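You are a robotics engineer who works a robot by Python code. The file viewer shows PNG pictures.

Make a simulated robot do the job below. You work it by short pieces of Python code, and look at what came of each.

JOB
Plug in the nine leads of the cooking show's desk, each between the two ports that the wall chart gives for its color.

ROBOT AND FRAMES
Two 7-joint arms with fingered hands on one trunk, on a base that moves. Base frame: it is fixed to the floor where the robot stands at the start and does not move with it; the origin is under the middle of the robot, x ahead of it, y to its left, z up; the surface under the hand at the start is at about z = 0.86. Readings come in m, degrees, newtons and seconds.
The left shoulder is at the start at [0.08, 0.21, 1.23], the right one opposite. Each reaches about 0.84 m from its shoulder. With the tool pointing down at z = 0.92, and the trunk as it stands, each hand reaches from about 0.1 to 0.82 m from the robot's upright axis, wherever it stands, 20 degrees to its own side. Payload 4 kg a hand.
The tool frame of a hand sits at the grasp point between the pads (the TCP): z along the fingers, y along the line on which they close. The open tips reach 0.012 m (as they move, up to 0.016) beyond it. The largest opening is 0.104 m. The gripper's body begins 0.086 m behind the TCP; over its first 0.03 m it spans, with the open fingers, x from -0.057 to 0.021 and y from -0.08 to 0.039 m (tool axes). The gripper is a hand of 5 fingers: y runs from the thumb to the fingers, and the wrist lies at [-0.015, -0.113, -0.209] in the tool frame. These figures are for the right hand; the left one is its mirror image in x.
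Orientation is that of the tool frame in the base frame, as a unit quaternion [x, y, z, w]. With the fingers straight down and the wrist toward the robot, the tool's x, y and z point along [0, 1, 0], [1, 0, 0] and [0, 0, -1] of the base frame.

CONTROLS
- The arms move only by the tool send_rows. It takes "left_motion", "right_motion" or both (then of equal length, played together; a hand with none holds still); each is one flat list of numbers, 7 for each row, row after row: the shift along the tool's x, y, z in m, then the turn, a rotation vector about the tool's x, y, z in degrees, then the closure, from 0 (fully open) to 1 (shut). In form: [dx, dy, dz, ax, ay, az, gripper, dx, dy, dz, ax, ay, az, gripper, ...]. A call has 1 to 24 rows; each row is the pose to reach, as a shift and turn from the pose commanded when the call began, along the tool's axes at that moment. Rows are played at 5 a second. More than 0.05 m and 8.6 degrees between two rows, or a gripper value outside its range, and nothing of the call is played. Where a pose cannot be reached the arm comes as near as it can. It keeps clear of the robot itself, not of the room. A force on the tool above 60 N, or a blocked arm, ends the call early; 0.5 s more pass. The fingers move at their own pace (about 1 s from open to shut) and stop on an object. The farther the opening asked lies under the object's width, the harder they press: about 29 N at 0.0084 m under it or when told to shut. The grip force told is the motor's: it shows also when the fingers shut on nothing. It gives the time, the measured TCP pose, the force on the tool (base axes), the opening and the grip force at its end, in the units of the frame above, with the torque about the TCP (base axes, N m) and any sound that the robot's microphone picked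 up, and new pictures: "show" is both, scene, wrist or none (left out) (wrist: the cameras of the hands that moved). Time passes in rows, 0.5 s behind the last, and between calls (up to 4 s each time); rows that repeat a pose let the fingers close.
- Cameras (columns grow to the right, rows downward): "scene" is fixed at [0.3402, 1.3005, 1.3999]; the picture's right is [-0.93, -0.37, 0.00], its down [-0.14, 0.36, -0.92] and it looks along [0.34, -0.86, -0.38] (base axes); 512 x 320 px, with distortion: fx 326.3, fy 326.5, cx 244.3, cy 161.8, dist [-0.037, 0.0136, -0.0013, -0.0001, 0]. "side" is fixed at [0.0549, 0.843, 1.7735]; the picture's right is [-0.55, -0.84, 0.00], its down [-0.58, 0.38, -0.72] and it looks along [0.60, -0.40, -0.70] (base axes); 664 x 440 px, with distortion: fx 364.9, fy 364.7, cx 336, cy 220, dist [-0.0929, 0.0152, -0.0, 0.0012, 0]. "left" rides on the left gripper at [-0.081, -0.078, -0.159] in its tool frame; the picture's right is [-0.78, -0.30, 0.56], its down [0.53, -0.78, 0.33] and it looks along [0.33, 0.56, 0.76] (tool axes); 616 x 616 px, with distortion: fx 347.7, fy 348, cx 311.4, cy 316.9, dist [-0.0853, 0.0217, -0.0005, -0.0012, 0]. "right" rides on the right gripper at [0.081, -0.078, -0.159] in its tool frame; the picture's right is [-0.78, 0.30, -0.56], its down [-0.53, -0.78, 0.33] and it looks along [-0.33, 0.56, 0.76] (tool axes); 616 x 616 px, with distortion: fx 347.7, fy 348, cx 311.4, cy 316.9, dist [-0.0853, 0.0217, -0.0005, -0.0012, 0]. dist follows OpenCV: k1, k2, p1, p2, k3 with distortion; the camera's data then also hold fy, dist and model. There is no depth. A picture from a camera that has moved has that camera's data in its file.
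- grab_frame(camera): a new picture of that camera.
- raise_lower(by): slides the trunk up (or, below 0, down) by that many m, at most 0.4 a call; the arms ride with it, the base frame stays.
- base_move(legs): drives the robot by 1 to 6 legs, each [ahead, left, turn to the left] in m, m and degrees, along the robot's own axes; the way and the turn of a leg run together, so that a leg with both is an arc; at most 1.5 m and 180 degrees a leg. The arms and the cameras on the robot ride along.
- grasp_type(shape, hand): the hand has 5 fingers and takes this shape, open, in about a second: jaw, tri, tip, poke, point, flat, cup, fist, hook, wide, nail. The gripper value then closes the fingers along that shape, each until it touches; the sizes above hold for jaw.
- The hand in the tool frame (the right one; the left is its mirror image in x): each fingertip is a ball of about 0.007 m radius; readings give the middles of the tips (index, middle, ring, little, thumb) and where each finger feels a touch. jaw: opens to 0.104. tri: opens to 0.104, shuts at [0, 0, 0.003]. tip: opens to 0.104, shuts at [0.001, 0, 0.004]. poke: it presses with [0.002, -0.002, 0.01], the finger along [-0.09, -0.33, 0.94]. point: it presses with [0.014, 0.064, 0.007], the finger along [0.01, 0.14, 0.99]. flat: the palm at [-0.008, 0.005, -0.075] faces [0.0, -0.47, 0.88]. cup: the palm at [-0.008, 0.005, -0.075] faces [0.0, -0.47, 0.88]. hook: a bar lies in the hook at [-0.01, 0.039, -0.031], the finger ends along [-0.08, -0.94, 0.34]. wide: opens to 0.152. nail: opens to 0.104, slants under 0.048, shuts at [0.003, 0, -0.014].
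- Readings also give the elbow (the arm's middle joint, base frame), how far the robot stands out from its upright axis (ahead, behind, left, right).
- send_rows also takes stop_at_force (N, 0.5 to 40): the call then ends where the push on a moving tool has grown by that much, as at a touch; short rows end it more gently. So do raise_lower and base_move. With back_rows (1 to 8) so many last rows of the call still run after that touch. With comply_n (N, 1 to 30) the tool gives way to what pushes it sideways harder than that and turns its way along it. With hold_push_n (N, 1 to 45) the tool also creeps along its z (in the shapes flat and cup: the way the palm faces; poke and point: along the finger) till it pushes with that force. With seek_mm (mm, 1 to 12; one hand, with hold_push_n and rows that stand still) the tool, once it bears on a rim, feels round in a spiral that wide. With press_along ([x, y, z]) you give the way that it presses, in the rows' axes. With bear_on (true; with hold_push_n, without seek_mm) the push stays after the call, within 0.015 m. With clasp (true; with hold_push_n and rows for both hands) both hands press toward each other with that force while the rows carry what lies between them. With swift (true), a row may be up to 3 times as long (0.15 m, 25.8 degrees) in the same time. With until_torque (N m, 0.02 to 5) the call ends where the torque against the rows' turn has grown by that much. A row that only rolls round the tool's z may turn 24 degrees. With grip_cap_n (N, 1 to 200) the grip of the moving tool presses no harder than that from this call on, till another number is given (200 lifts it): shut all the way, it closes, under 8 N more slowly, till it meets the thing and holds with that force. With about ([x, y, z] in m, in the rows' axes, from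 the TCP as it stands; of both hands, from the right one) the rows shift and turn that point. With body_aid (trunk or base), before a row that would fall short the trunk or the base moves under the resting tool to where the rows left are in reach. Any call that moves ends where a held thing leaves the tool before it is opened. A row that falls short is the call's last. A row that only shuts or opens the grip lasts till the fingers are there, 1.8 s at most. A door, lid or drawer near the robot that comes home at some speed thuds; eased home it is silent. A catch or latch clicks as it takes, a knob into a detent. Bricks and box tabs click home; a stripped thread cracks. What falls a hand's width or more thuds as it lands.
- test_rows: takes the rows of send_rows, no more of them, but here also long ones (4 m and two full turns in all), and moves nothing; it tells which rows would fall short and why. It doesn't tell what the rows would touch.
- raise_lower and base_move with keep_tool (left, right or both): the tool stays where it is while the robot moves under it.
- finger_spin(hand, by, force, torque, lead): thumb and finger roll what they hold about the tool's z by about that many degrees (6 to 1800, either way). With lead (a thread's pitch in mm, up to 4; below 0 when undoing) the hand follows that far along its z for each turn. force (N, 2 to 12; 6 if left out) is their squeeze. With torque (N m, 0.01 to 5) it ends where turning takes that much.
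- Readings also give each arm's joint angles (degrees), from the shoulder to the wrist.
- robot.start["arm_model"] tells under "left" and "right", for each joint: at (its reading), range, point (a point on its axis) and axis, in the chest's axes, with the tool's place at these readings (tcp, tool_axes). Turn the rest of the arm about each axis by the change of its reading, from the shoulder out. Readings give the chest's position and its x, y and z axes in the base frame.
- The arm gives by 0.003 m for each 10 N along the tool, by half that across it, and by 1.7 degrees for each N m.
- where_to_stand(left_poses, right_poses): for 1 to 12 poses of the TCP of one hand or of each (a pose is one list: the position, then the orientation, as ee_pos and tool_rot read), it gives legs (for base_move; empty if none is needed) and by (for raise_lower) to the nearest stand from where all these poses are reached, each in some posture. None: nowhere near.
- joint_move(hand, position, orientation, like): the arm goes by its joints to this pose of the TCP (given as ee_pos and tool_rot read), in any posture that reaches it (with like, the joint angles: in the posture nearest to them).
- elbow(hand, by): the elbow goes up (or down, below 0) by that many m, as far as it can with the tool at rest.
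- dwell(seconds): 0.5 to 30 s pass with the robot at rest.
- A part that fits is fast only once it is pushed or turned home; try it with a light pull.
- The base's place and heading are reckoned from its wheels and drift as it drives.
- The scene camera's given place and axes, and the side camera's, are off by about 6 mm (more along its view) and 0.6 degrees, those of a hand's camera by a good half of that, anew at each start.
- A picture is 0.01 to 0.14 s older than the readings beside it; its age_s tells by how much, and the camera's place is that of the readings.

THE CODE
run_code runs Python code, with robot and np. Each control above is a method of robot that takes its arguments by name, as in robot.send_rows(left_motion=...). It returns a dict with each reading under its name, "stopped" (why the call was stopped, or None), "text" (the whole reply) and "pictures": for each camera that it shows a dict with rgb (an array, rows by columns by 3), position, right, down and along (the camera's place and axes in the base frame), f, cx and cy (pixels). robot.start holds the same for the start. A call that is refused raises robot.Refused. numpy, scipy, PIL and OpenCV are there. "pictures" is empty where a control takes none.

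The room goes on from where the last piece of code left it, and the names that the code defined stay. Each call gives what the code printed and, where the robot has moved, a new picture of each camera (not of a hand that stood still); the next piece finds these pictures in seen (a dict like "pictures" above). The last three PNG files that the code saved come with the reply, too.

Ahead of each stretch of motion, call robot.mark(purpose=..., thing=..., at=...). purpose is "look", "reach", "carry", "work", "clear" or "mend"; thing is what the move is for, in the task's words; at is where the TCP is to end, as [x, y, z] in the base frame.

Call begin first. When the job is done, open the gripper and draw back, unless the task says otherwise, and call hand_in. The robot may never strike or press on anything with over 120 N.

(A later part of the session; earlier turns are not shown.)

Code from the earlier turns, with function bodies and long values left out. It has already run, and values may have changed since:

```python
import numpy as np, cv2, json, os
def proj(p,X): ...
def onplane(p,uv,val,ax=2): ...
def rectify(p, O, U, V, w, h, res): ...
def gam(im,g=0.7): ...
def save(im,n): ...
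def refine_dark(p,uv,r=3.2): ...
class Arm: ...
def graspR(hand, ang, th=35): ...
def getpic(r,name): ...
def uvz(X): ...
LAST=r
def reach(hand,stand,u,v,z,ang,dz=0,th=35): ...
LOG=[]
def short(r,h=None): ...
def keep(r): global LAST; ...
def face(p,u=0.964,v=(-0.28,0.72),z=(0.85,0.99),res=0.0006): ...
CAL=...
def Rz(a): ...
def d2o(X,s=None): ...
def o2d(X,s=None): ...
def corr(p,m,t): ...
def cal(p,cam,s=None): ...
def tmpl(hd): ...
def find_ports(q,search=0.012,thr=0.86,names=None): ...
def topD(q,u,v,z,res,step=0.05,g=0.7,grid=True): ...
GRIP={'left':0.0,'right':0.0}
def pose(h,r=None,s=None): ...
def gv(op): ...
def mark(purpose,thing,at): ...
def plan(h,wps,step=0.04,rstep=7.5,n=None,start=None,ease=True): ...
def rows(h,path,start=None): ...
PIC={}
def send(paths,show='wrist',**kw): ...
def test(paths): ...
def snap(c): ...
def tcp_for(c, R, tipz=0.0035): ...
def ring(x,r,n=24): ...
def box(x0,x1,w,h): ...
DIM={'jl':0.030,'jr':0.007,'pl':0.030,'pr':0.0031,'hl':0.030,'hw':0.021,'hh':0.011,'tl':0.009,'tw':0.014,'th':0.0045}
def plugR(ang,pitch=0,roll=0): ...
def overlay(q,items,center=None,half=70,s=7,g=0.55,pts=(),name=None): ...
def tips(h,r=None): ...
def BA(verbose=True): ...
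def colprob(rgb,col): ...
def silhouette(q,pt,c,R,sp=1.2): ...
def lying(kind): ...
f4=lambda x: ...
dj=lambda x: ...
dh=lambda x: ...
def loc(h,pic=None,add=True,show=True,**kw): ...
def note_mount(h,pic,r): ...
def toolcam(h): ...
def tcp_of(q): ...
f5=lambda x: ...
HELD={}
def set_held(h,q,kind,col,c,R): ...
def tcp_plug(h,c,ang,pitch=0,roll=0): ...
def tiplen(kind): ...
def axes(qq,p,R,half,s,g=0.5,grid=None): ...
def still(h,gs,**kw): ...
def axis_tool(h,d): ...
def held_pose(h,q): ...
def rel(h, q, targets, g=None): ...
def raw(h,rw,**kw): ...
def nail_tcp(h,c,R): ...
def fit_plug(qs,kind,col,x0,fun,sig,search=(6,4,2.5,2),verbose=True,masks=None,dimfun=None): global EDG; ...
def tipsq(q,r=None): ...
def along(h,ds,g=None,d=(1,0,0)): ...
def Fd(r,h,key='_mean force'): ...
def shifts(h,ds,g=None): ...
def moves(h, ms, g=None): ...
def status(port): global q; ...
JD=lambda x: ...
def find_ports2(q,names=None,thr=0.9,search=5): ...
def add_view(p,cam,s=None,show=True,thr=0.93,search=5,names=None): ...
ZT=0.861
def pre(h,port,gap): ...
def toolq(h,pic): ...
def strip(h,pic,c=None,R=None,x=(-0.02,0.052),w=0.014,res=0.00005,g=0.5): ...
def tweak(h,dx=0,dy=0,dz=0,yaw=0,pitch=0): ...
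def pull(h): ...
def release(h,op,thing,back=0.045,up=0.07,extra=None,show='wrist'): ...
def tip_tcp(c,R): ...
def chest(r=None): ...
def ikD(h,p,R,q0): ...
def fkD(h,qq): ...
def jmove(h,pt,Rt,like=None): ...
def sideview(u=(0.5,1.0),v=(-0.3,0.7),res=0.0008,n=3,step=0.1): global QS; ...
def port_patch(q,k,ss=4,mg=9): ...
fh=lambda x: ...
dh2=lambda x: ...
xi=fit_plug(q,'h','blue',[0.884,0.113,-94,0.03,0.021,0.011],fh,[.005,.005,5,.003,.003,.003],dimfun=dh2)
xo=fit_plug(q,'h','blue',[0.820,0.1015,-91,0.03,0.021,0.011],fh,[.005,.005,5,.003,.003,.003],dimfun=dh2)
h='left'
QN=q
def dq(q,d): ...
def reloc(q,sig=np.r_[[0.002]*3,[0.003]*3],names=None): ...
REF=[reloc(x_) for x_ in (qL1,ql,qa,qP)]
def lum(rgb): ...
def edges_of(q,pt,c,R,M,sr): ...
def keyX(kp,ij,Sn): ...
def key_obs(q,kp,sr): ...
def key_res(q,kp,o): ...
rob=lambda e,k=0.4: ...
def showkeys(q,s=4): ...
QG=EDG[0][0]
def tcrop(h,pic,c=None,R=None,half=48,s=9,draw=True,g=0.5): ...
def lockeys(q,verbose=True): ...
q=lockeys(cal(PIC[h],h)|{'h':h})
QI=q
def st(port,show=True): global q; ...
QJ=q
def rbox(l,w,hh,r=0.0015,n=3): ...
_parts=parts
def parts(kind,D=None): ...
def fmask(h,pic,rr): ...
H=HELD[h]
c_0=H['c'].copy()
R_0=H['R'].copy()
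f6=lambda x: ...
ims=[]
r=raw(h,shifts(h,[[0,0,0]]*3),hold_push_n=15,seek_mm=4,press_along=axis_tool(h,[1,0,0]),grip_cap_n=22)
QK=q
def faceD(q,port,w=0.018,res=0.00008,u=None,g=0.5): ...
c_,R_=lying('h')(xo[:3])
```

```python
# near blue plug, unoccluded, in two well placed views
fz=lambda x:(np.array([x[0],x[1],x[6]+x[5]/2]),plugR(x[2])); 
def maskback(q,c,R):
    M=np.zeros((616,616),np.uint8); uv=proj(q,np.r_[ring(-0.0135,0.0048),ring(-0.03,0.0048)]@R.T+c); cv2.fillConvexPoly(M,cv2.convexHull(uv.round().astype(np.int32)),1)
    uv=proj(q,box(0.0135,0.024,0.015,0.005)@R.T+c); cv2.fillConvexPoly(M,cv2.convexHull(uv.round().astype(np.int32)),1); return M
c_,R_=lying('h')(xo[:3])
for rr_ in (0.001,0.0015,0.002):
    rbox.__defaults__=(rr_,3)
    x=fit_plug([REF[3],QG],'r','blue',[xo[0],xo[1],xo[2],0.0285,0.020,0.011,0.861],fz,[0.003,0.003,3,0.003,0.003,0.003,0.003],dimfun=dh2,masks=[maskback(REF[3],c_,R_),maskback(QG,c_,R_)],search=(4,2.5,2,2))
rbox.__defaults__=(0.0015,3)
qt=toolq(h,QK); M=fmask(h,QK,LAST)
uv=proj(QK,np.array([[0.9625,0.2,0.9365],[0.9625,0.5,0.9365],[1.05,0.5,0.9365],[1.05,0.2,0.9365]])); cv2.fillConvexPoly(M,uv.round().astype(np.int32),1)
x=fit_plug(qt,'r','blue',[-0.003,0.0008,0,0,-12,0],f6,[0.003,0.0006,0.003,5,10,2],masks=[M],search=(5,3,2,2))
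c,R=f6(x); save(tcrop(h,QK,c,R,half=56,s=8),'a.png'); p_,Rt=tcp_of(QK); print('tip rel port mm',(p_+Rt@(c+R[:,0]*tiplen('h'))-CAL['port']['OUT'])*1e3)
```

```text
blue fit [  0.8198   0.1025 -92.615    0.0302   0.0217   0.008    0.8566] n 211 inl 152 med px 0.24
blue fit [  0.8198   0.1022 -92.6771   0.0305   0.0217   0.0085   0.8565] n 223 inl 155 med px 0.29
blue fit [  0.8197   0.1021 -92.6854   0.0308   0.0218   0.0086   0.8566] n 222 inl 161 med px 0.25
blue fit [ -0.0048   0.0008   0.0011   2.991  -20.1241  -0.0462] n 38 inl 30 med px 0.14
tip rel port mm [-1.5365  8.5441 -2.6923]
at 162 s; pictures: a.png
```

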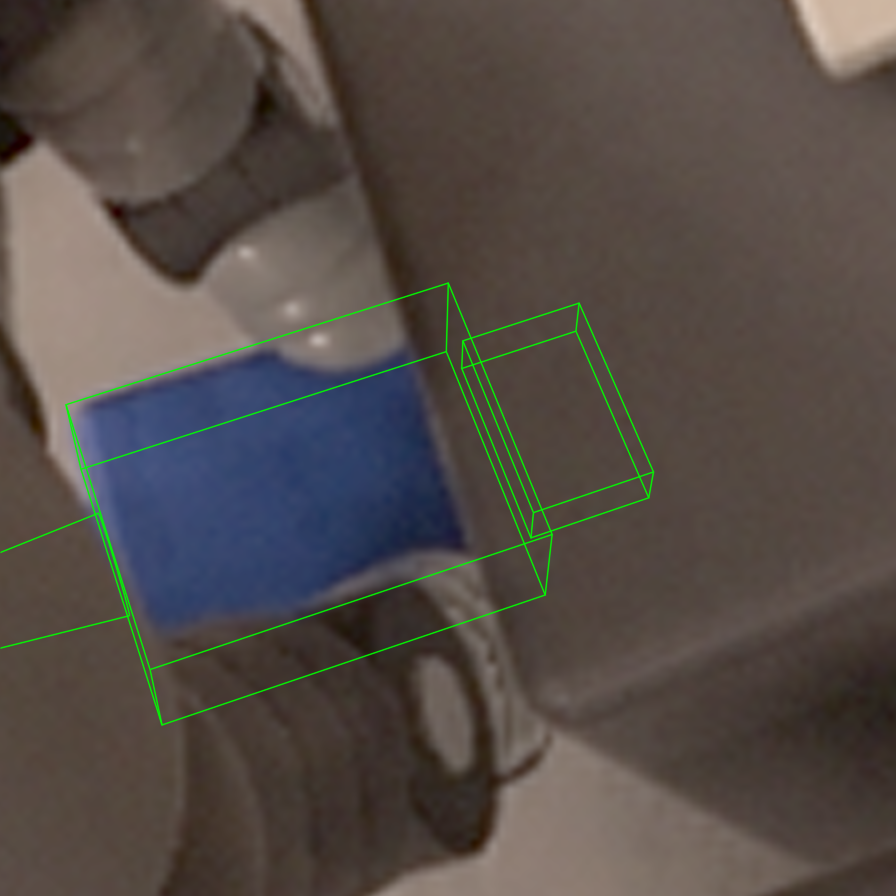

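```python
Rg=graspR(h,0,14); p,R=pose(h)
tg=np.array([0.905,0.300,0.8745])
mark('mend','blue lead, first plug: set down to grip anew',tg)
g=gv(0.034)
pth=[(p+[-0.012,0,0],R,1),(p+[-0.027,-0.003,-0.003],Rg,1),(tg+[0.003,0,0.006],Rg,1),(tg,Rg,1),(tg,Rg,g),(tg,Rg,g),(tg+[-0.006,0,0.012],Rg,g),(tg+[-0.02,0,0.035],Rg,g),(tg+[-0.024,0,0.042],Rg,g)]
r=send({h:pth}); note_mount(h,PIC[h],r)
q=lockeys(loc(h)); save(gam(PIC[h]['rgb'],0.6),'a.png'); QH1=q
```

```text
left t 165.5 pos [0.7808, 0.5154, 0.9159] F [-0.1, 0.2, -1.0] M [0.01, -0.01, 0.0] open 0.0343 grip 0.0 q [11.5, 39.2, -45.5, 75.4, -13.1, -110.3, 116.9] elb [0.4758, 0.4929, 1.0285]
  stopped: None {"left joints allow a turn about the tool's z of": [290.0, -100.0]}
   D [0.8843 0.3006 0.9159] err mm [ 3.3  0.6 -0.6] deg [ 0.1 -0.5 -0.1] rows 9
left 1 IN1(-0.8,1.2|0.97) IN2(-0.7,1.3|0.98) IN3(-0.7,1.3|0.98) VIEW(-0.7,1.3|0.97) OUT(-0.6,1.2|0.97) VIDEO(-0.7,0.6|0.96)
   view shift mm [0.3 0.3 0.8] deg [0.04 0.09 0.12]
   keys n 872 med 0.17 shift mm [ 0.6  0.1 -0.6] [-0.08 -0.03 -0.05]
at 166 s; pictures: scene, left, side, a.png
```

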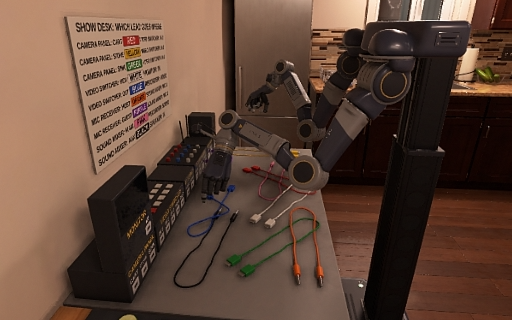

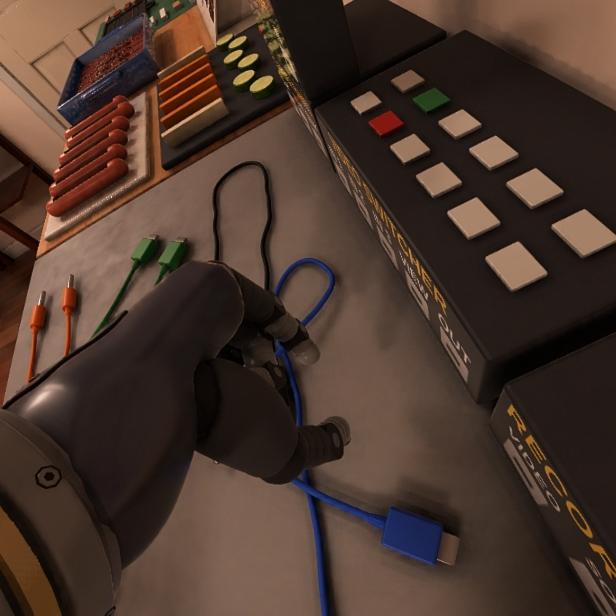

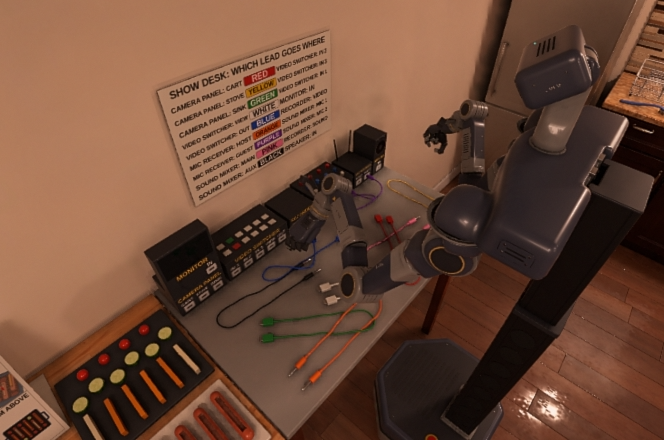

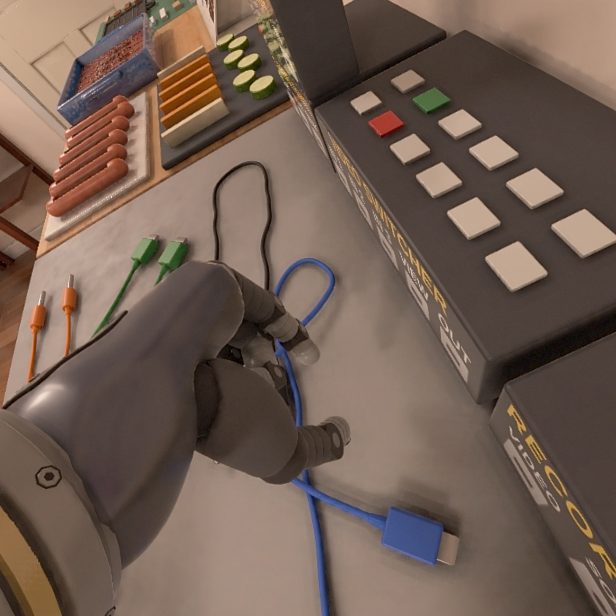

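```python
X=onplane(q,np.array([413,536]),ZT+0.0055); X2=onplane(q,np.array([450,548]),ZT+0.007); a0=np.degrees(np.arctan2(*(X2-X)[[1,0]])); print(X,a0)
c_,R_=lying('h')([X[0],X[1],a0])
x=fit_plug(q,'r','blue',[X[0],X[1],a0,0.0285,0.020,0.011],fh,[0.003,0.003,5,0.003,0.003,0.003],dimfun=dh2)
c_,R_=fh(x)
x=fit_plug(q,'r','blue',x,fh,[0.003,0.003,5,0.003,0.003,0.003],dimfun=dh2,masks=[maskback(q,c_,R_)],search=(3,2,2))
c_,R_=fh(x); D_=dict(DIM); DIM.update(dh2(x))
im=overlay(q,[('h',c_,R_)],center=c_+R_[:,0]*0.004,half=48,s=8,g=0.5); im2=overlay(q,[],center=c_+R_[:,0]*0.004,half=48,s=8,g=0.5); DIM.update(D_)
save(np.hstack([im,im2]),'a.png')
qq=REF[2]; res=0.0001
im=gam(rectify(qq,[0.964,0.33,0.90],[0,-1,0],[0,0,-1],1300,500,res),0.5).copy()
for z in np.arange(0.855,0.9,0.002):
    j=int(round((0.9-z)/res)); cv2.line(im,(0,j),(25,j),(0,255,0),1); cv2.putText(im,'%.3f'%z,(28,j+4),0,0.4,(0,255,0),1)
save(im,'b.png')
save(sideview(),'c.png')
```

```text
[0.8988 0.2172 0.8665] -34.98173077622819
blue fit [  0.8984   0.2182 -38.308    0.0295   0.0206   0.0118] n 150 inl 147 med px 0.11
blue fit [  0.8985   0.2182 -38.3264   0.0295   0.0205   0.0122] n 118 inl 118 med px 0.11
crop origin 370 489 scale 8
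crop origin 370 489 scale 8
at 166 s; pictures: a.png, b.png, c.png
```

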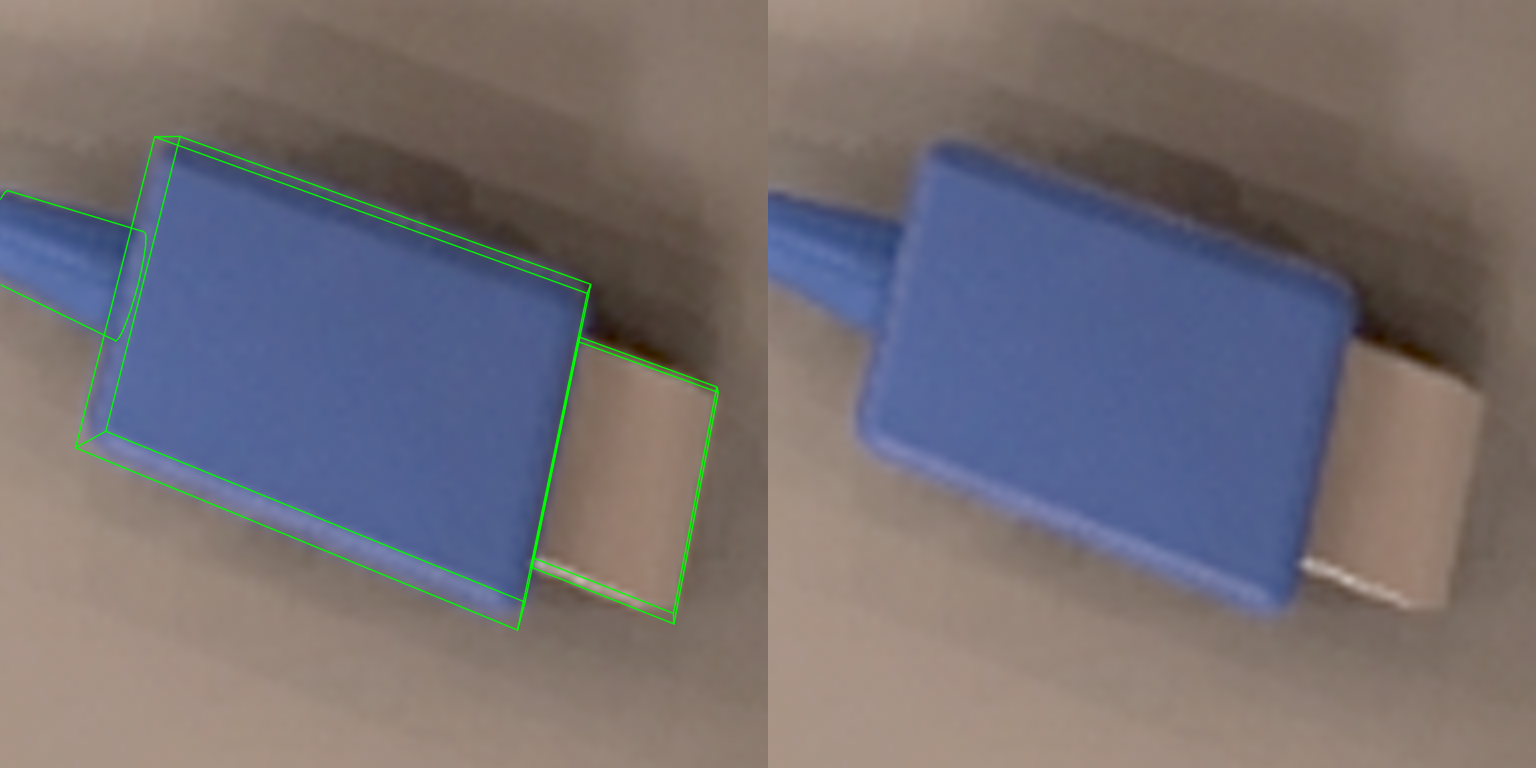

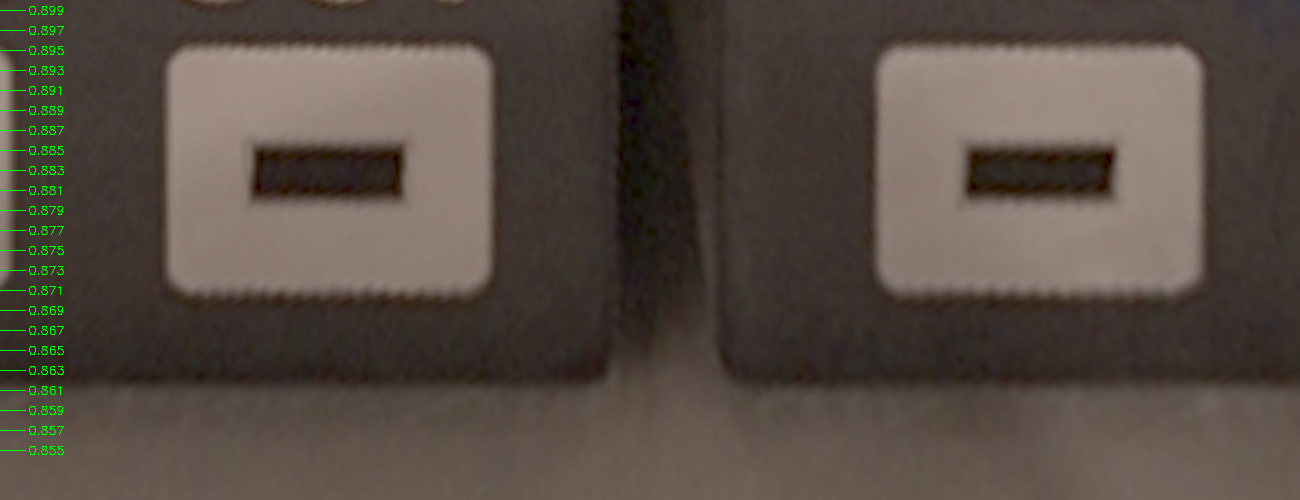

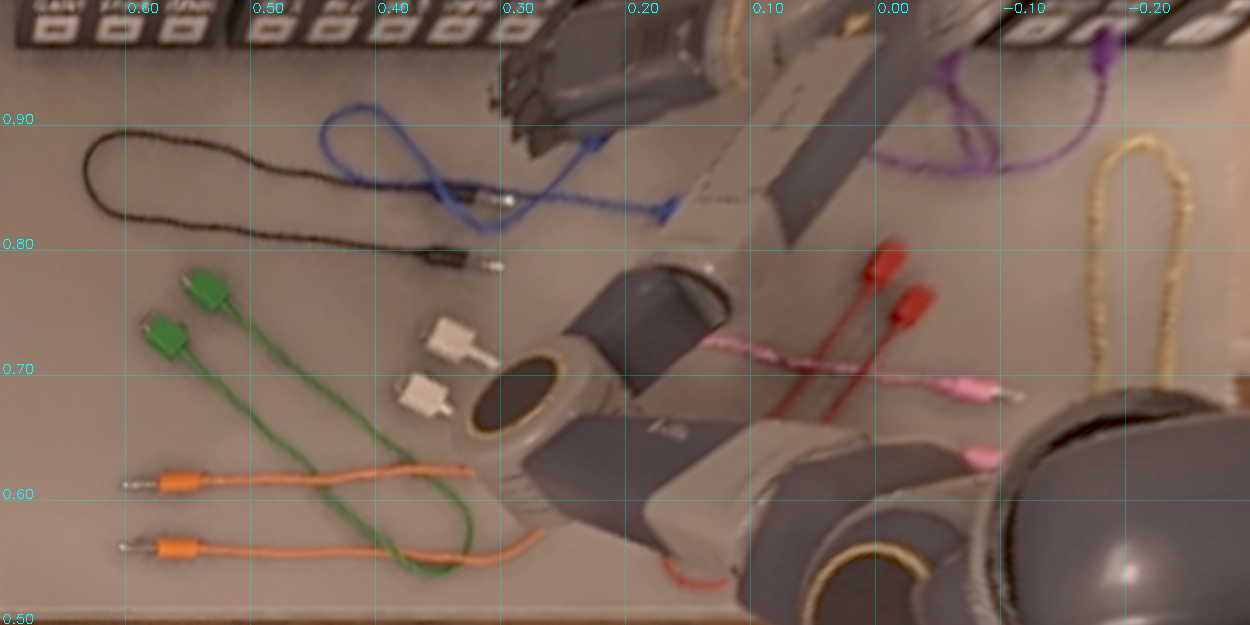

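```python
rbox.__defaults__=(0.002,3)
DIM.update(hl=0.030,hw=0.021,hh=0.011)
fc=lambda x:(np.array([x[0],x[1],x[3]]),plugR(x[2])); dc=lambda x:dict(DIM,hl=x[4],hw=x[5],hh=x[6])
QNk=lockeys(QN,False)
for nm,col,x0,vs in (('G1','green',[0.768,0.535,48],[REF[0],REF[1],REF[3],QH1,QNk]),('G2','green',[0.732,0.568,48],[REF[0],REF[1],REF[3],QH1,QNk]),('W1','white',[0.728,0.340,62],[REF[0],REF[1],REF[3]]),('W2','white',[0.684,0.36,62],[REF[0],REF[1],REF[3]])):
    x=fit_plug(vs,'r',col,x0+[0.866,0.030,0.021,0.011],fc,[0.004,0.004,8,0.004,0.001,0.001,0.002],dimfun=dc,verbose=False)
    c_,R_=fc(x)
    x=fit_plug(vs,'r',col,x,fc,[0.004,0.004,8,0.004,0.001,0.001,0.002],dimfun=dc,masks=[maskback(v_,c_,R_) for v_ in vs],search=(2.5,2,2))
for nm,col,x0,vs in (('O1','orange',[0.613,0.558,93],[REF[0],REF[1],REF[3],QH1,QNk]),('O2','orange',[0.561,0.559,90],[REF[0],REF[1],REF[3],QH1]),('Bn','black',[0.795,0.343,-100],[REF[0],REF[1],REF[3]])):
    x=fit_plug(vs,'j',col,x0+[0.867],f4,[0.004,0.004,8,0.004])
```

```text
green fit [ 0.7682  0.5338 50.2561  0.8656  0.0284  0.0209  0.0121] n 234 inl 223 med px 0.16
green fit [ 0.731   0.5667 50.2635  0.8654  0.0286  0.0206  0.0117] n 225 inl 220 med px 0.14
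white fit [ 0.729   0.3404 62.7332  0.8652  0.0299  0.0212  0.0117] n 155 inl 154 med px 0.09
white fit [ 0.6844  0.362  62.1672  0.8653  0.0299  0.0209  0.012 ] n 162 inl 161 med px 0.09
orange fit [ 0.6148  0.5578 94.6235  0.8664] n 242 inl 191 med px 0.34
orange fit [ 0.5619  0.5593 89.6041  0.8665] n 198 inl 149 med px 0.4
black fit [  0.7945   0.3436 -99.8771   0.8661] n 148 inl 138 med px 0.22
at 166 s; pictures: none, as the robot has not moved
```

```python
ZT=0.8599
DIM.update(hl=0.0298,hw=0.021,hh=0.011,tl=0.0088)
last=None
for L in LOG:
    for hh in ('left','right'):
        if L.get(hh+'_shape')=='nail' and L.get(hh+'_grip_force',0)>3:
            s=(hh,L['t'],L[hh+'_opening'],L[hh+'_grip_force'],L[hh+'_fingertips'][0],L[hh+'_fingertips'][4],L.get(hh+'_touch'),np.round(L[hh+'_wrist_force'],1).tolist(),L.get('heard'))
            print(s)
```

```text
('right', 30.5, 0.034, 3.3, [0.0018, 0.0207, -0.0131], [0.0021, -0.0224, -0.0145], None, [0.5, 0.4, -0.1], None)
('right', 37.0, 0.0087, 10.1, [0.0036, 0.0096, -0.0136], [0.0033, -0.0128, -0.0162], [[0.0034, 0.0058, -0.013], None, None, None, [0.002, -0.0084, -0.0148]], [-0.7, -1.1, 2.7], None)
('right', 39.0, 0.0086, 10.1, [0.0047, 0.0102, -0.0142], [0.0021, -0.0129, -0.0157], [[0.0042, 0.0061, -0.0135], None, None, None, [0.0021, -0.0084, -0.0147]], [-0.7, 0.8, -0.9], None)
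('right', 40.9, 0.0086, 9.8, [0.0047, 0.0102, -0.0142], [0.0021, -0.0129, -0.0157], [[0.0038, 0.0065, -0.0135], None, None, None, [0.0018, -0.0082, -0.0144]], [-0.6, 0.1, 0.7], None)
('right', 42.3, 0.0081, 18.4, [0.0033, 0.0102, -0.0142], [0.0017, -0.0117, -0.0162], [[0.0025, 0.0056, -0.0128], None, None, None, [0.0021, -0.0082, -0.015]], [-6.2, -1.8, 1.9], None)
('right', 43.8, 0.008, 17.8, [0.0033, 0.0102, -0.0142], [0.0017, -0.0117, -0.0162], [[0.0034, 0.0063, -0.0132], None, None, None, [0.002, -0.0076, -0.0161]], [-5.7, -2.4, 2.0], None)
('right', 45.5, 0.0072, 18.2, [0.0033, 0.0102, -0.0142], [0.0014, -0.0127, -0.0161], [[0.0029, 0.0066, -0.0134], None, None, None, [0.001, -0.0077, -0.0144]], [-7.9, -1.3, 0.6], None)
('right', 47.3, 0.0072, 25.1, [0.0047, 0.0103, -0.014], [0.0002, -0.0125, -0.0164], [[0.0027, 0.0063, -0.0135], None, None, None, [0.0003, -0.0082, -0.0159]], [-15.5, -4.4, 1.5], None)
('right', 63.8, 0.0071, 24.4, [0.0046, 0.0094, -0.0143], [0.0022, -0.0124, -0.0151], [[0.0043, 0.0042, -0.0112], None, None, None, [0.0004, -0.0092, -0.0146]], [-9.7, 0.1, 1.4], None)
('right', 65.2, 0.0071, 24.3, [0.0046, 0.0094, -0.0143], [0.0022, -0.0124, -0.0151], [[0.0048, 0.0058, -0.0114], None, None, None, [0.001, -0.0093, -0.0147]], [-9.7, 0.8, 1.4], None)
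('right', 67.0, 0.0076, 25.1, [0.0046, 0.0094, -0.0143], [0.0008, -0.0128, -0.016], [[0.004, 0.0054, -0.013], None, None, None, [0.0001, -0.0085, -0.0146]], [-13.5, -3.8, 0.2], None)
('right', 69.3, 0.0072, 24.5, [0.0046, 0.0094, -0.0143], [0.0, -0.0127, -0.0165], [[0.0019, 0.0043, -0.0122], None, None, None, [0.0002, -0.0078, -0.0149]], [-8.9, -3.0, 0.2], None)
('right', 71.5, 0.0072, 25.2, [0.0046, 0.0094, -0.0143], [0.0, -0.0127, -0.0165], [[0.0023, 0.0052, -0.0121], None, None, None, [0.0, -0.0083, -0.0159]], [-17.1, -3.2, 0.3], 'snap')
('right', 72.9, 0.0069, 24.5, [0.0046, 0.0094, -0.0143], [0.0027, -0.0127, -0.0147], [[0.0029, 0.0044, -0.0119], None, None, None, [0.0036, -0.0078, -0.015]], [3.8, 1.8, -1.1], None)
('right', 83.2, 0.0085, 14.3, [0.0049, 0.0092, -0.0139], [0.0033, -0.0134, -0.0162], [[0.0029, 0.0064, -0.0131], None, None, None, [0.0028, -0.0078, -0.0153]], [-0.1, -1.1, 3.2], None)
('right', 86.7, 0.0089, 6.8, [0.0026, 0.01, -0.0143], [0.0036, -0.0127, -0.0145], [[0.0029, 0.0059, -0.0141], None, None, None, [0.003, -0.008, -0.0148]], [0.6, 0.5, -0.6], None)
('right', 89.8, 0.0088, 11.1, [0.0026, 0.01, -0.0143], [0.003, -0.0128, -0.0155], [[0.0028, 0.0066, -0.0142], None, None, None, [0.0028, -0.0081, -0.0155]], [0.1, 0.4, 0.4], None)
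('right', 92.2, 0.0079, 24.2, [0.0039, 0.0099, -0.0139], [0.0012, -0.0118, -0.0162], [[0.0037, 0.0056, -0.0138], None, None, None, [0.0012, -0.0078, -0.0156]], [-10.2, -0.7, 0.3], None)
('right', 94.0, 0.008, 24.3, [0.0039, 0.0099, -0.0139], [0.0012, -0.0118, -0.0162], [[0.0026, 0.006, -0.0137], None, None, None, [0.0009, -0.0081, -0.0162]], [-16.8, -2.2, 1.3], 'snap')
('right', 95.4, 0.0071, 23.7, [0.0039, 0.0099, -0.0139], [0.0031, -0.0119, -0.0164], [[0.0033, 0.006, -0.0141], None, None, None, [0.0027, -0.0079, -0.0156]], [4.7, 1.8, -2.5], None)
at 166 s; pictures: none, as the robot has not moved
```

```python
x=fit_plug(q,'r','blue',[0.8985,0.2182,-38.3],lying('h'),[0.003,0.003,5],masks=[maskback(q,c_*0+[0.8985,0.2182,0.8654],plugR(-38.3))],search=(3,2,2))
c,Rp=lying('h')(x); Rg=graspR(h,x[2],14); tg=nail_tcp(h,c-Rp[:,0]*0.001+[0,0,0.0012],Rg)
mark('mend','blue lead, first plug: grip anew',tg)
st0=tcp_of(q)
r=keep(robot.grasp_type(shape='nail',hand=h)); GRIP[h]=0; short(r,h)
g=gv(0.031)
pth=plan(h,[(tg+[-0.004,0.012,0.03],graspR(h,-33,14),g),(tg+[0,0,0.014],Rg,g),(tg+[0,0,0.003],Rg,g)],start=st0)
r=raw(h,rows(h,pth,start=st0)); print(len(pth),r['left_fingertips'])
q=lockeys(loc(h,add=False)); print(tcp_of(q)[0]-tg)
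overlay(q,[('h',c,Rp)],half=70,s=6,pts=tipsq(q),name='a.png'); QO=q
```

```text
blue fit [  0.8982   0.2182 -38.3357] n 119 inl 119 med px 0.11
left t 166.4 pos [0.7809, 0.5153, 0.9159] F [-0.7, -1.1, -0.7] M [0.03, 0.0, 0.01] open 0.0988 grip 0.1 q [11.4, 39.3, -45.5, 75.3, -13.1, -110.3, 116.9] elb [0.4758, 0.4929, 1.0285]
left t 168.3 pos [0.8155, 0.4405, 0.8544] F [-0.3, -0.4, -0.3] M [0.03, -0.01, 0.0] open 0.0312 grip 0.0 q [16.0, 32.5, -57.0, 76.6, -10.8, -83.7, 96.4] elb [0.4413, 0.4926, 1.0109]
  stopped: None {"left joints allow a turn about the tool's z of": [90.0, -110.0]}
   D [0.8985 0.2193 0.8544] F desk [-0.4 -0.3 -0.3]
7 [[-0.0017, 0.0218, -0.0143], [0.0085, -0.0042, -0.0472], [0.0254, -0.0073, -0.0555], [0.0361, -0.0078, -0.0623], [-0.0024, -0.0239, -0.0147]]
left 1 CART(-1.4,0.4|0.95) STOVE(-0.0,1.2|0.93) SINK(-1.4,0.4|0.99) IN1(-1.4,0.5|0.98) IN2(-1.5,0.5|0.98) IN3(-0.9,1.0|0.97) VIEW(-1.0,1.0|0.97) OUT(-1.9,0.5|0.98) VIDEO(-1.9,0.6|0.98) SOUND(-2.7,0.6|0.98)
   view shift mm [ 0.3 -0.7  0.5] deg [0.01 0.13 0.06]
   keys n 646 med 0.1 shift mm [ 0.1 -0.2 -0.2] [-0.01 -0.03  0.02]
[-0.0009 -0.0011  0.0031]
crop origin 239 311 scale 6
at 168 s; pictures: scene, left, side, a.png
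```

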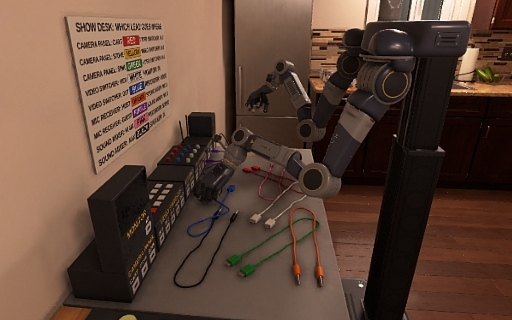

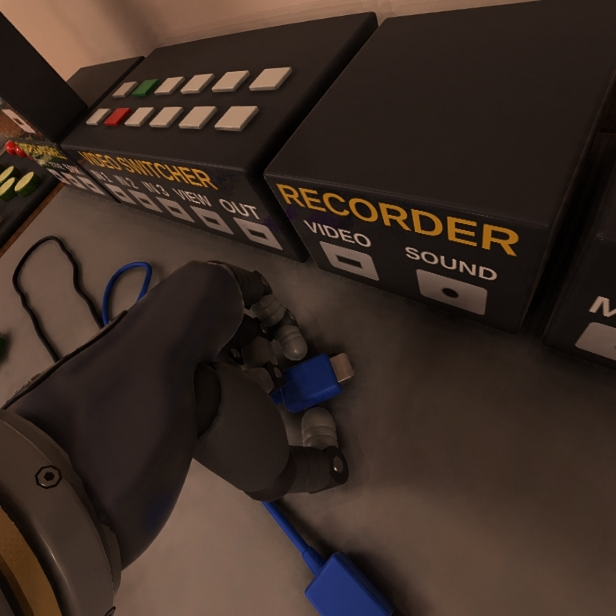

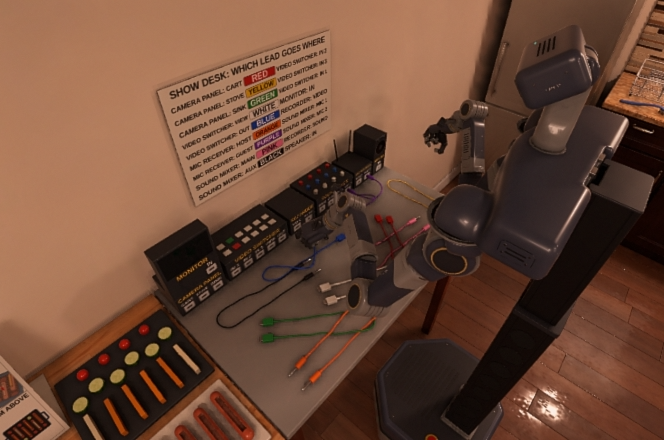

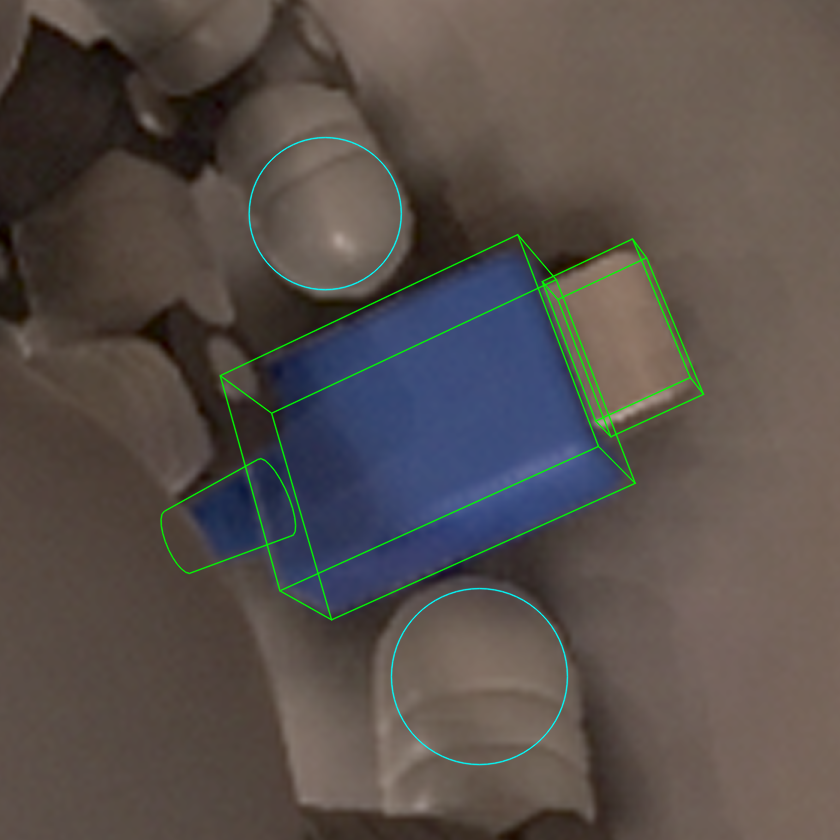

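```python
def maskN(h,q,c,R,rr=None):
    rr=rr or LAST; M=maskback(q,c,R)|fmask(h,q,rr); qt=toolq(h,q); t=np.array(rr[h+'_fingertips'])
    for X,rad in ((t[1],0.011),):
        uv=proj(qt,X); d=(X-qt['position'])@qt['along']; cv2.circle(M,tuple(uv.round().astype(int)),int(qt['f']*rad/d),1,-1)
    return M
x2=fit_plug([QH1,QO],'r','blue',list(x)+[0.8654,0.0298,0.021,0.011],fc,[0.003,0.003,5,0.003,0.001,0.001,0.002],dimfun=dc,masks=[maskback(QH1,c,Rp),maskN(h,QO,c,Rp)],search=(3,2,2))
g=GRIP[h]
r=still(h,[g,g,g,1,1,1],hold_push_n=3,press_along=axis_tool(h,[0,0,-1]),grip_cap_n=14)
q=lockeys(loc(h,add=False)); QG2=q
overlay(q,[('h',c,Rp)],half=56,s=8,pts=tipsq(q),name='a.png'); overlay(q,[],center=c,half=56,s=8,name='b.png')
set_held(h,q,'h','blue',c,Rp)
```

```text
blue fit [  0.8982   0.2182 -38.394    0.8646   0.0299   0.0208   0.013 ] n 168 inl 157 med px 0.13
left t 170.0 pos [0.8155, 0.4399, 0.8527] F [0.3, -1.4, 1.9] M [-0.02, 0.02, 0.03] open 0.0177 grip 13.8 q [15.9, 32.4, -56.9, 76.2, -10.9, -83.4, 96.6] elb [0.4397, 0.4925, 1.0095]
  stopped: None {'left_mean force': [-0.08, -0.39, 2.05], 'left_touch': [[0.0, 0.0101, -0.0097], None, None, None, [-0.0006, -0.0125, -0.0114]], 'right_mean force': [0.02, 0.19, -0.02], "left joints allow a turn about the tool's z of": [90.0, -110.0]}
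   D [0.8983 0.2187 0.8527] tips [-0.004, 0.0152, -0.0137] [-0.0026, -0.0171, -0.0164]
left 1 CART(-0.8,-0.5|0.95) STOVE(0.0,0.1|0.94) SINK(-0.8,-0.5|0.98) IN1(-0.5,-0.0|0.98) IN2(-0.8,-0.4|0.98) IN3(-0.5,0.0|0.98) VIEW(-0.6,0.2|0.98) OUT(-0.6,0.2|0.98) VIDEO(-0.4,0.4|0.98) SOUND(-0.6,0.6|0.98)
   view shift mm [0.4 0.1 0. ] deg [-0.04  0.06 -0.04]
   keys n 656 med 0.1 shift mm [0.2 0.1 0. ] [-0.02  0.02 -0.01]
crop origin 251 325 scale 8
crop origin 251 325 scale 8
in hand: centre [ -2.4  -0.6 -12.4] skew yaw,pitch(-up),roll [-0.  -0.1  0. ]
at 170 s; pictures: scene, left, side, a.png, b.png
```

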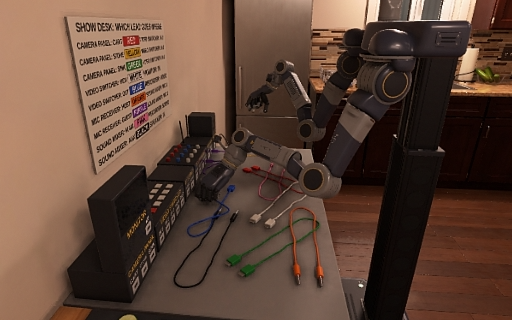

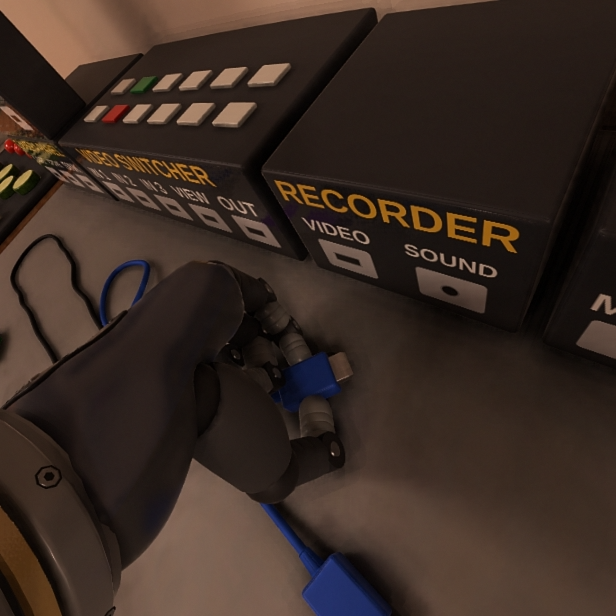

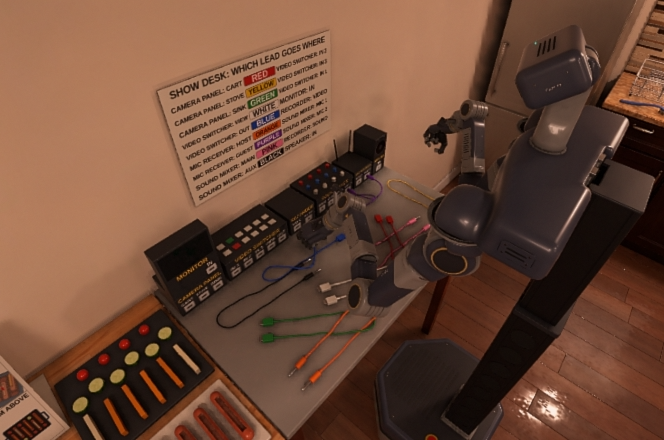

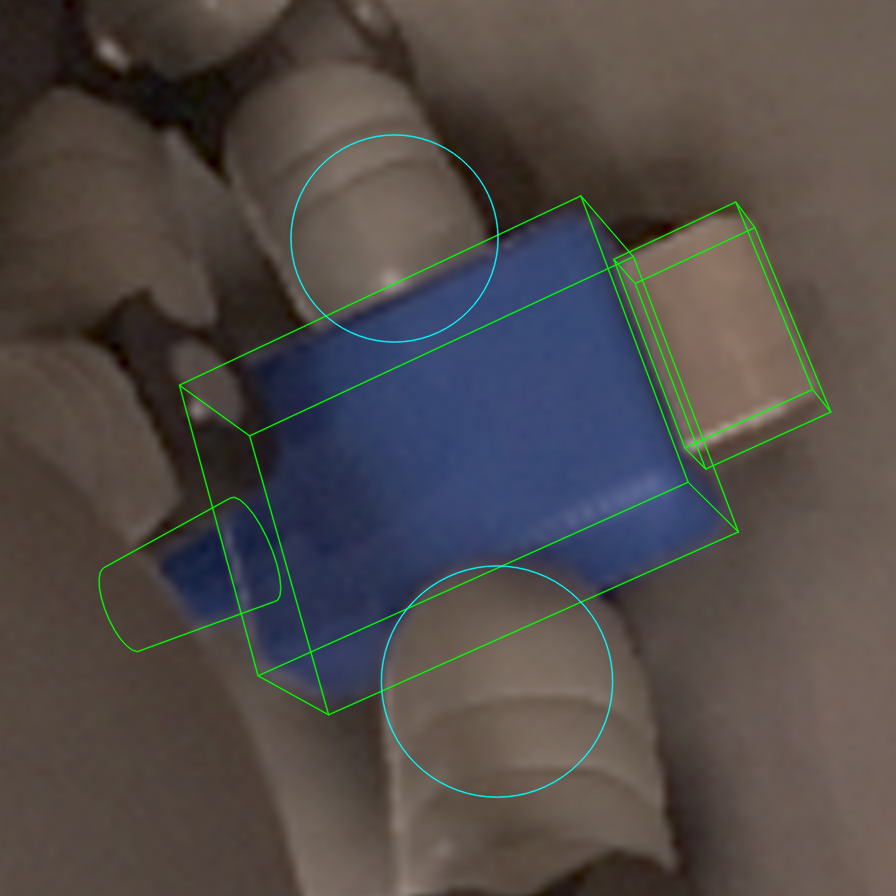

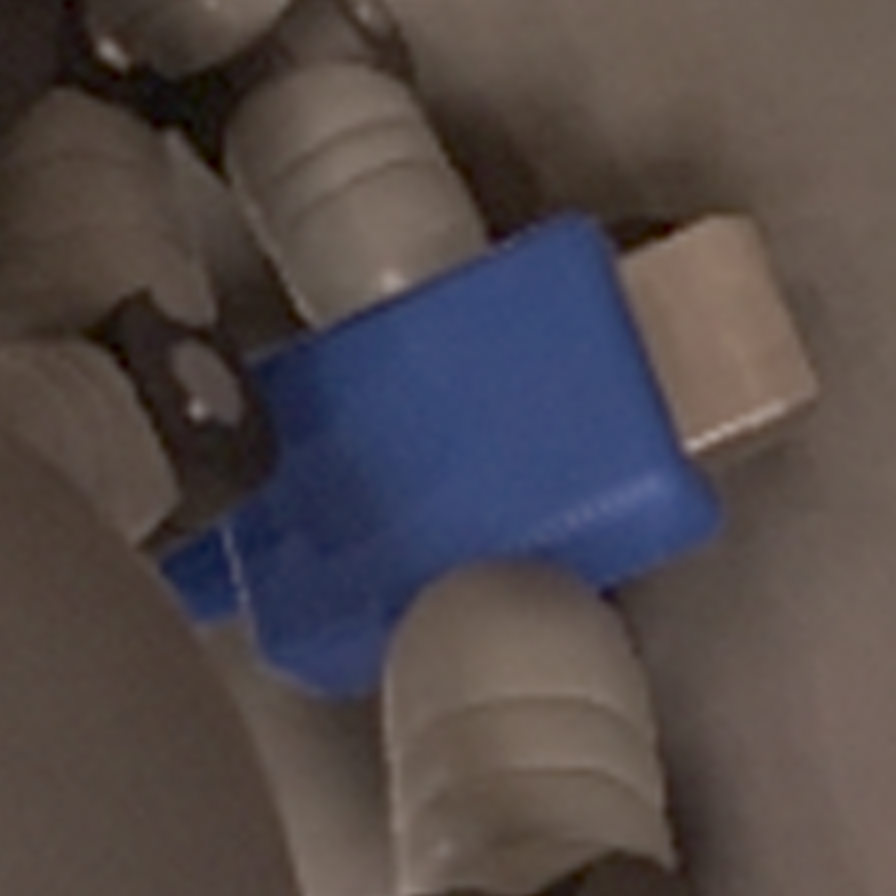

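```python
ZC=0.8650
c=np.array([0.8982,0.2182,ZC]); set_held(h,q,'h','blue',c,plugR(-38.35))
cp=pre(h,'OUT',0.034)
W=[(c+[0,0.002,0.012],-37),(np.array([0.899,0.255,0.892]),-20),(cp+[-0.003,-0.01,0.004],-3),(cp,0)]
st0=tcp_of(q)
pth=plan(h,[tcp_plug(h,c,a)+(1,) for c,a in W],start=st0)
mark('carry','blue lead, first plug to OUT',pth[-1][0])
r=raw(h,rows(h,pth,start=st0)); note_mount(h,PIC[h],r); print(r['left_fingertips'])
def tcrop(h,pic,c=None,R=None,half=48,s=9,draw=True,g=0.5):
    H=HELD[h]; c=H['c'] if c is None else c; R=H['R'] if R is None else R
    import io,contextlib
    with contextlib.redirect_stdout(io.StringIO()):
        return overlay(toolq(h,pic),[(H['kind'],c,R)] if draw else [],center=np.array([(-1 if h=='left' else 1)*(0.006 if H['kind']=='h' else 0.016),-0.001,-0.013]),half=half,s=s,g=g)
st('OUT',False); QC2=q
save(np.hstack([tcrop(h,QG2,s=8),tcrop(h,q,s=8)]),'a.png')
```

```text
in hand: centre [ -2.3  -0.6 -12.1] skew yaw,pitch(-up),roll [-0.1 -0.1  0. ]
left t 172.0 pos [0.8029, 0.5185, 0.8701] F [0.1, -0.4, -0.1] M [0.02, 0.03, -0.01] open 0.015 grip 6.0 q [7.9, 40.0, -43.5, 63.5, -12.3, -101.4, 119.9] elb [0.4819, 0.4825, 1.0316]
  stopped: None {'left_touch': [[-0.0009, 0.01, -0.0119], None, None, None, [-0.0022, -0.0115, -0.0121]], "left joints allow a turn about the tool's z of": [130.0, -70.0]}
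   D [0.9065 0.2979 0.8701] F desk [-0.  -0.4 -0.1]
[[-0.0031, 0.0156, -0.0122], [0.0086, -0.002, -0.059], [0.0249, -0.0051, -0.0651], [0.0369, -0.0056, -0.0703], [-0.0033, -0.0175, -0.0151]]
  depth,v,z [-33.4  -0.4  -0.7] ypr [-0.4  0.  -0.3] F,M (array([-0.01, -0.41, -0.1 ]), array([ 0.027,  0.024, -0.01 ])) heard None
at 172 s; pictures: scene, left, side, a.png
```

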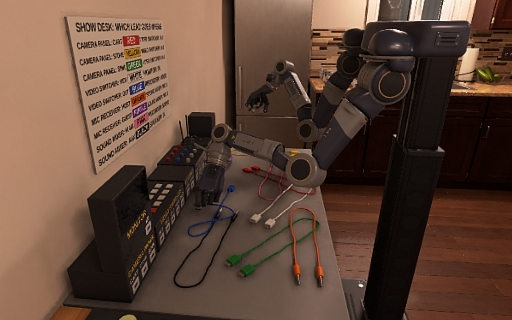

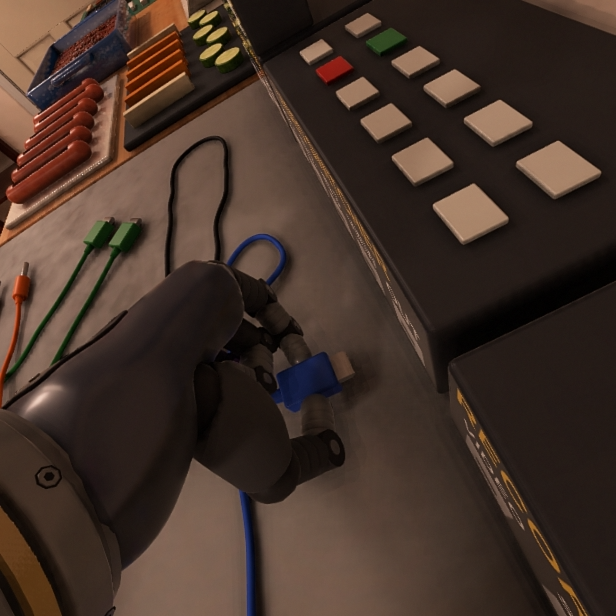

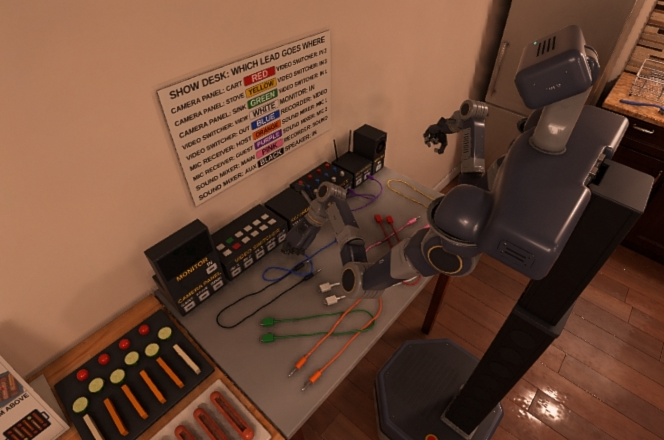

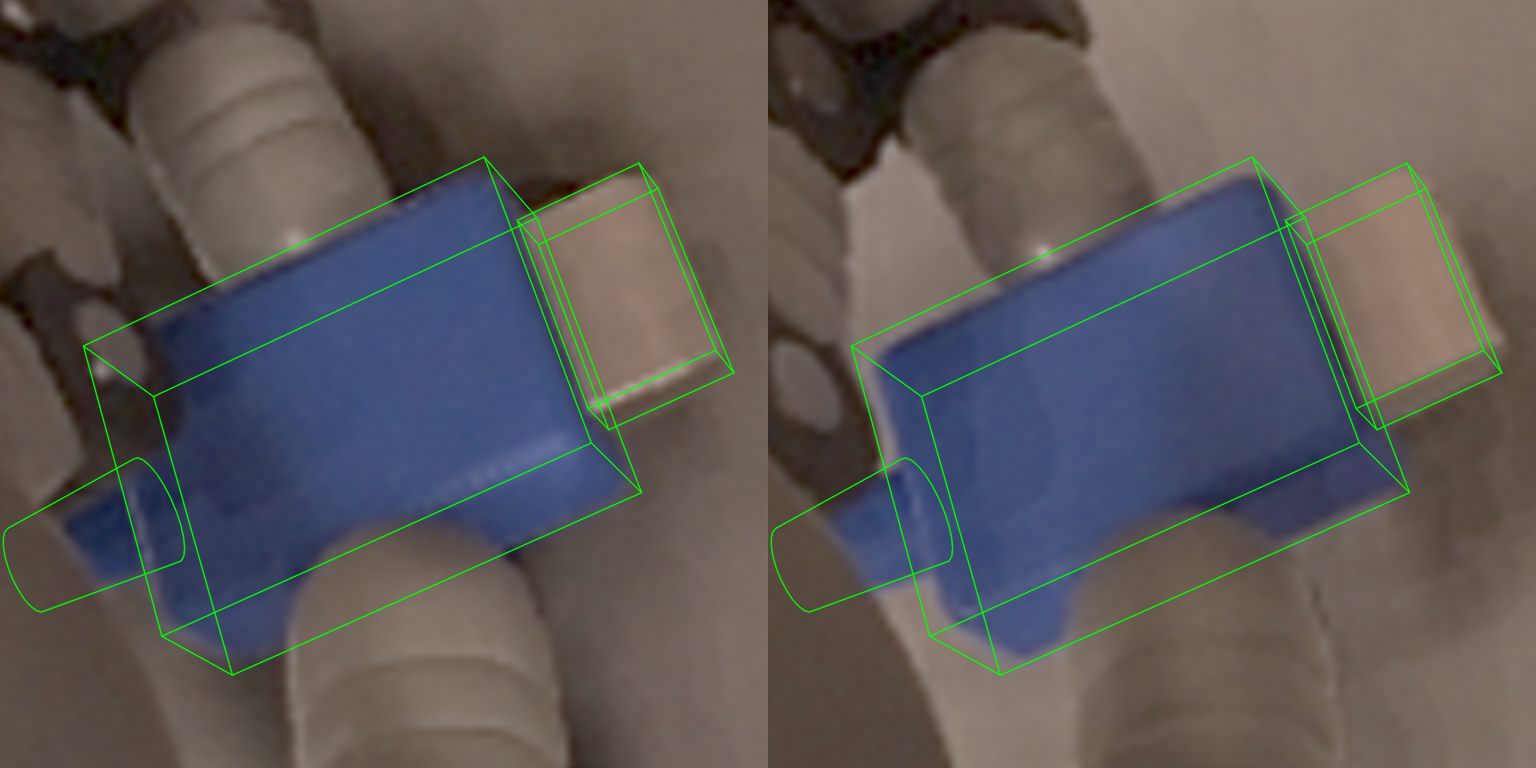

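```python
tweak(h,dx=0.0007,dy=0.0002,dz=-0.0007,yaw=0.7)
ZOFF=-0.0001
T=[tcp_plug(h,pre(h,'OUT',gp),0) for gp in (0.024,0.012,0.004)]
mark('work','blue lead, first plug into OUT',tcp_plug(h,pre(h,'OUT',-0.009),0)[0])
r=raw(h,rel(h,q,T),grip_cap_n=22); st('OUT')
```

```text
left t 172.9 pos [0.8306, 0.5259, 0.8706] F [0.1, -0.9, -0.5] M [-0.02, 0.0, -0.03] open 0.0148 grip 10.4 q [5.3, 45.8, -43.7, 54.5, -9.2, -98.1, 120.6] elb [0.5073, 0.4843, 1.0493]
  stopped: None {'left_touch': [[-0.002, 0.0095, -0.0099], None, None, None, [-0.0011, -0.011, -0.0127]], "left joints allow a turn about the tool's z of": [130.0, -60.0]}
   D [0.9351 0.2979 0.8706] F desk [-0.1 -0.9 -0.5]
  depth,v,z [-3.8 -0.9  0.3] ypr [0.3 0.2 0.2] F,M (array([-0.14, -0.9 , -0.5 ]), array([-0.019,  0.005, -0.03 ])) heard None
at 173 s; pictures: scene, left, side, a.png
```

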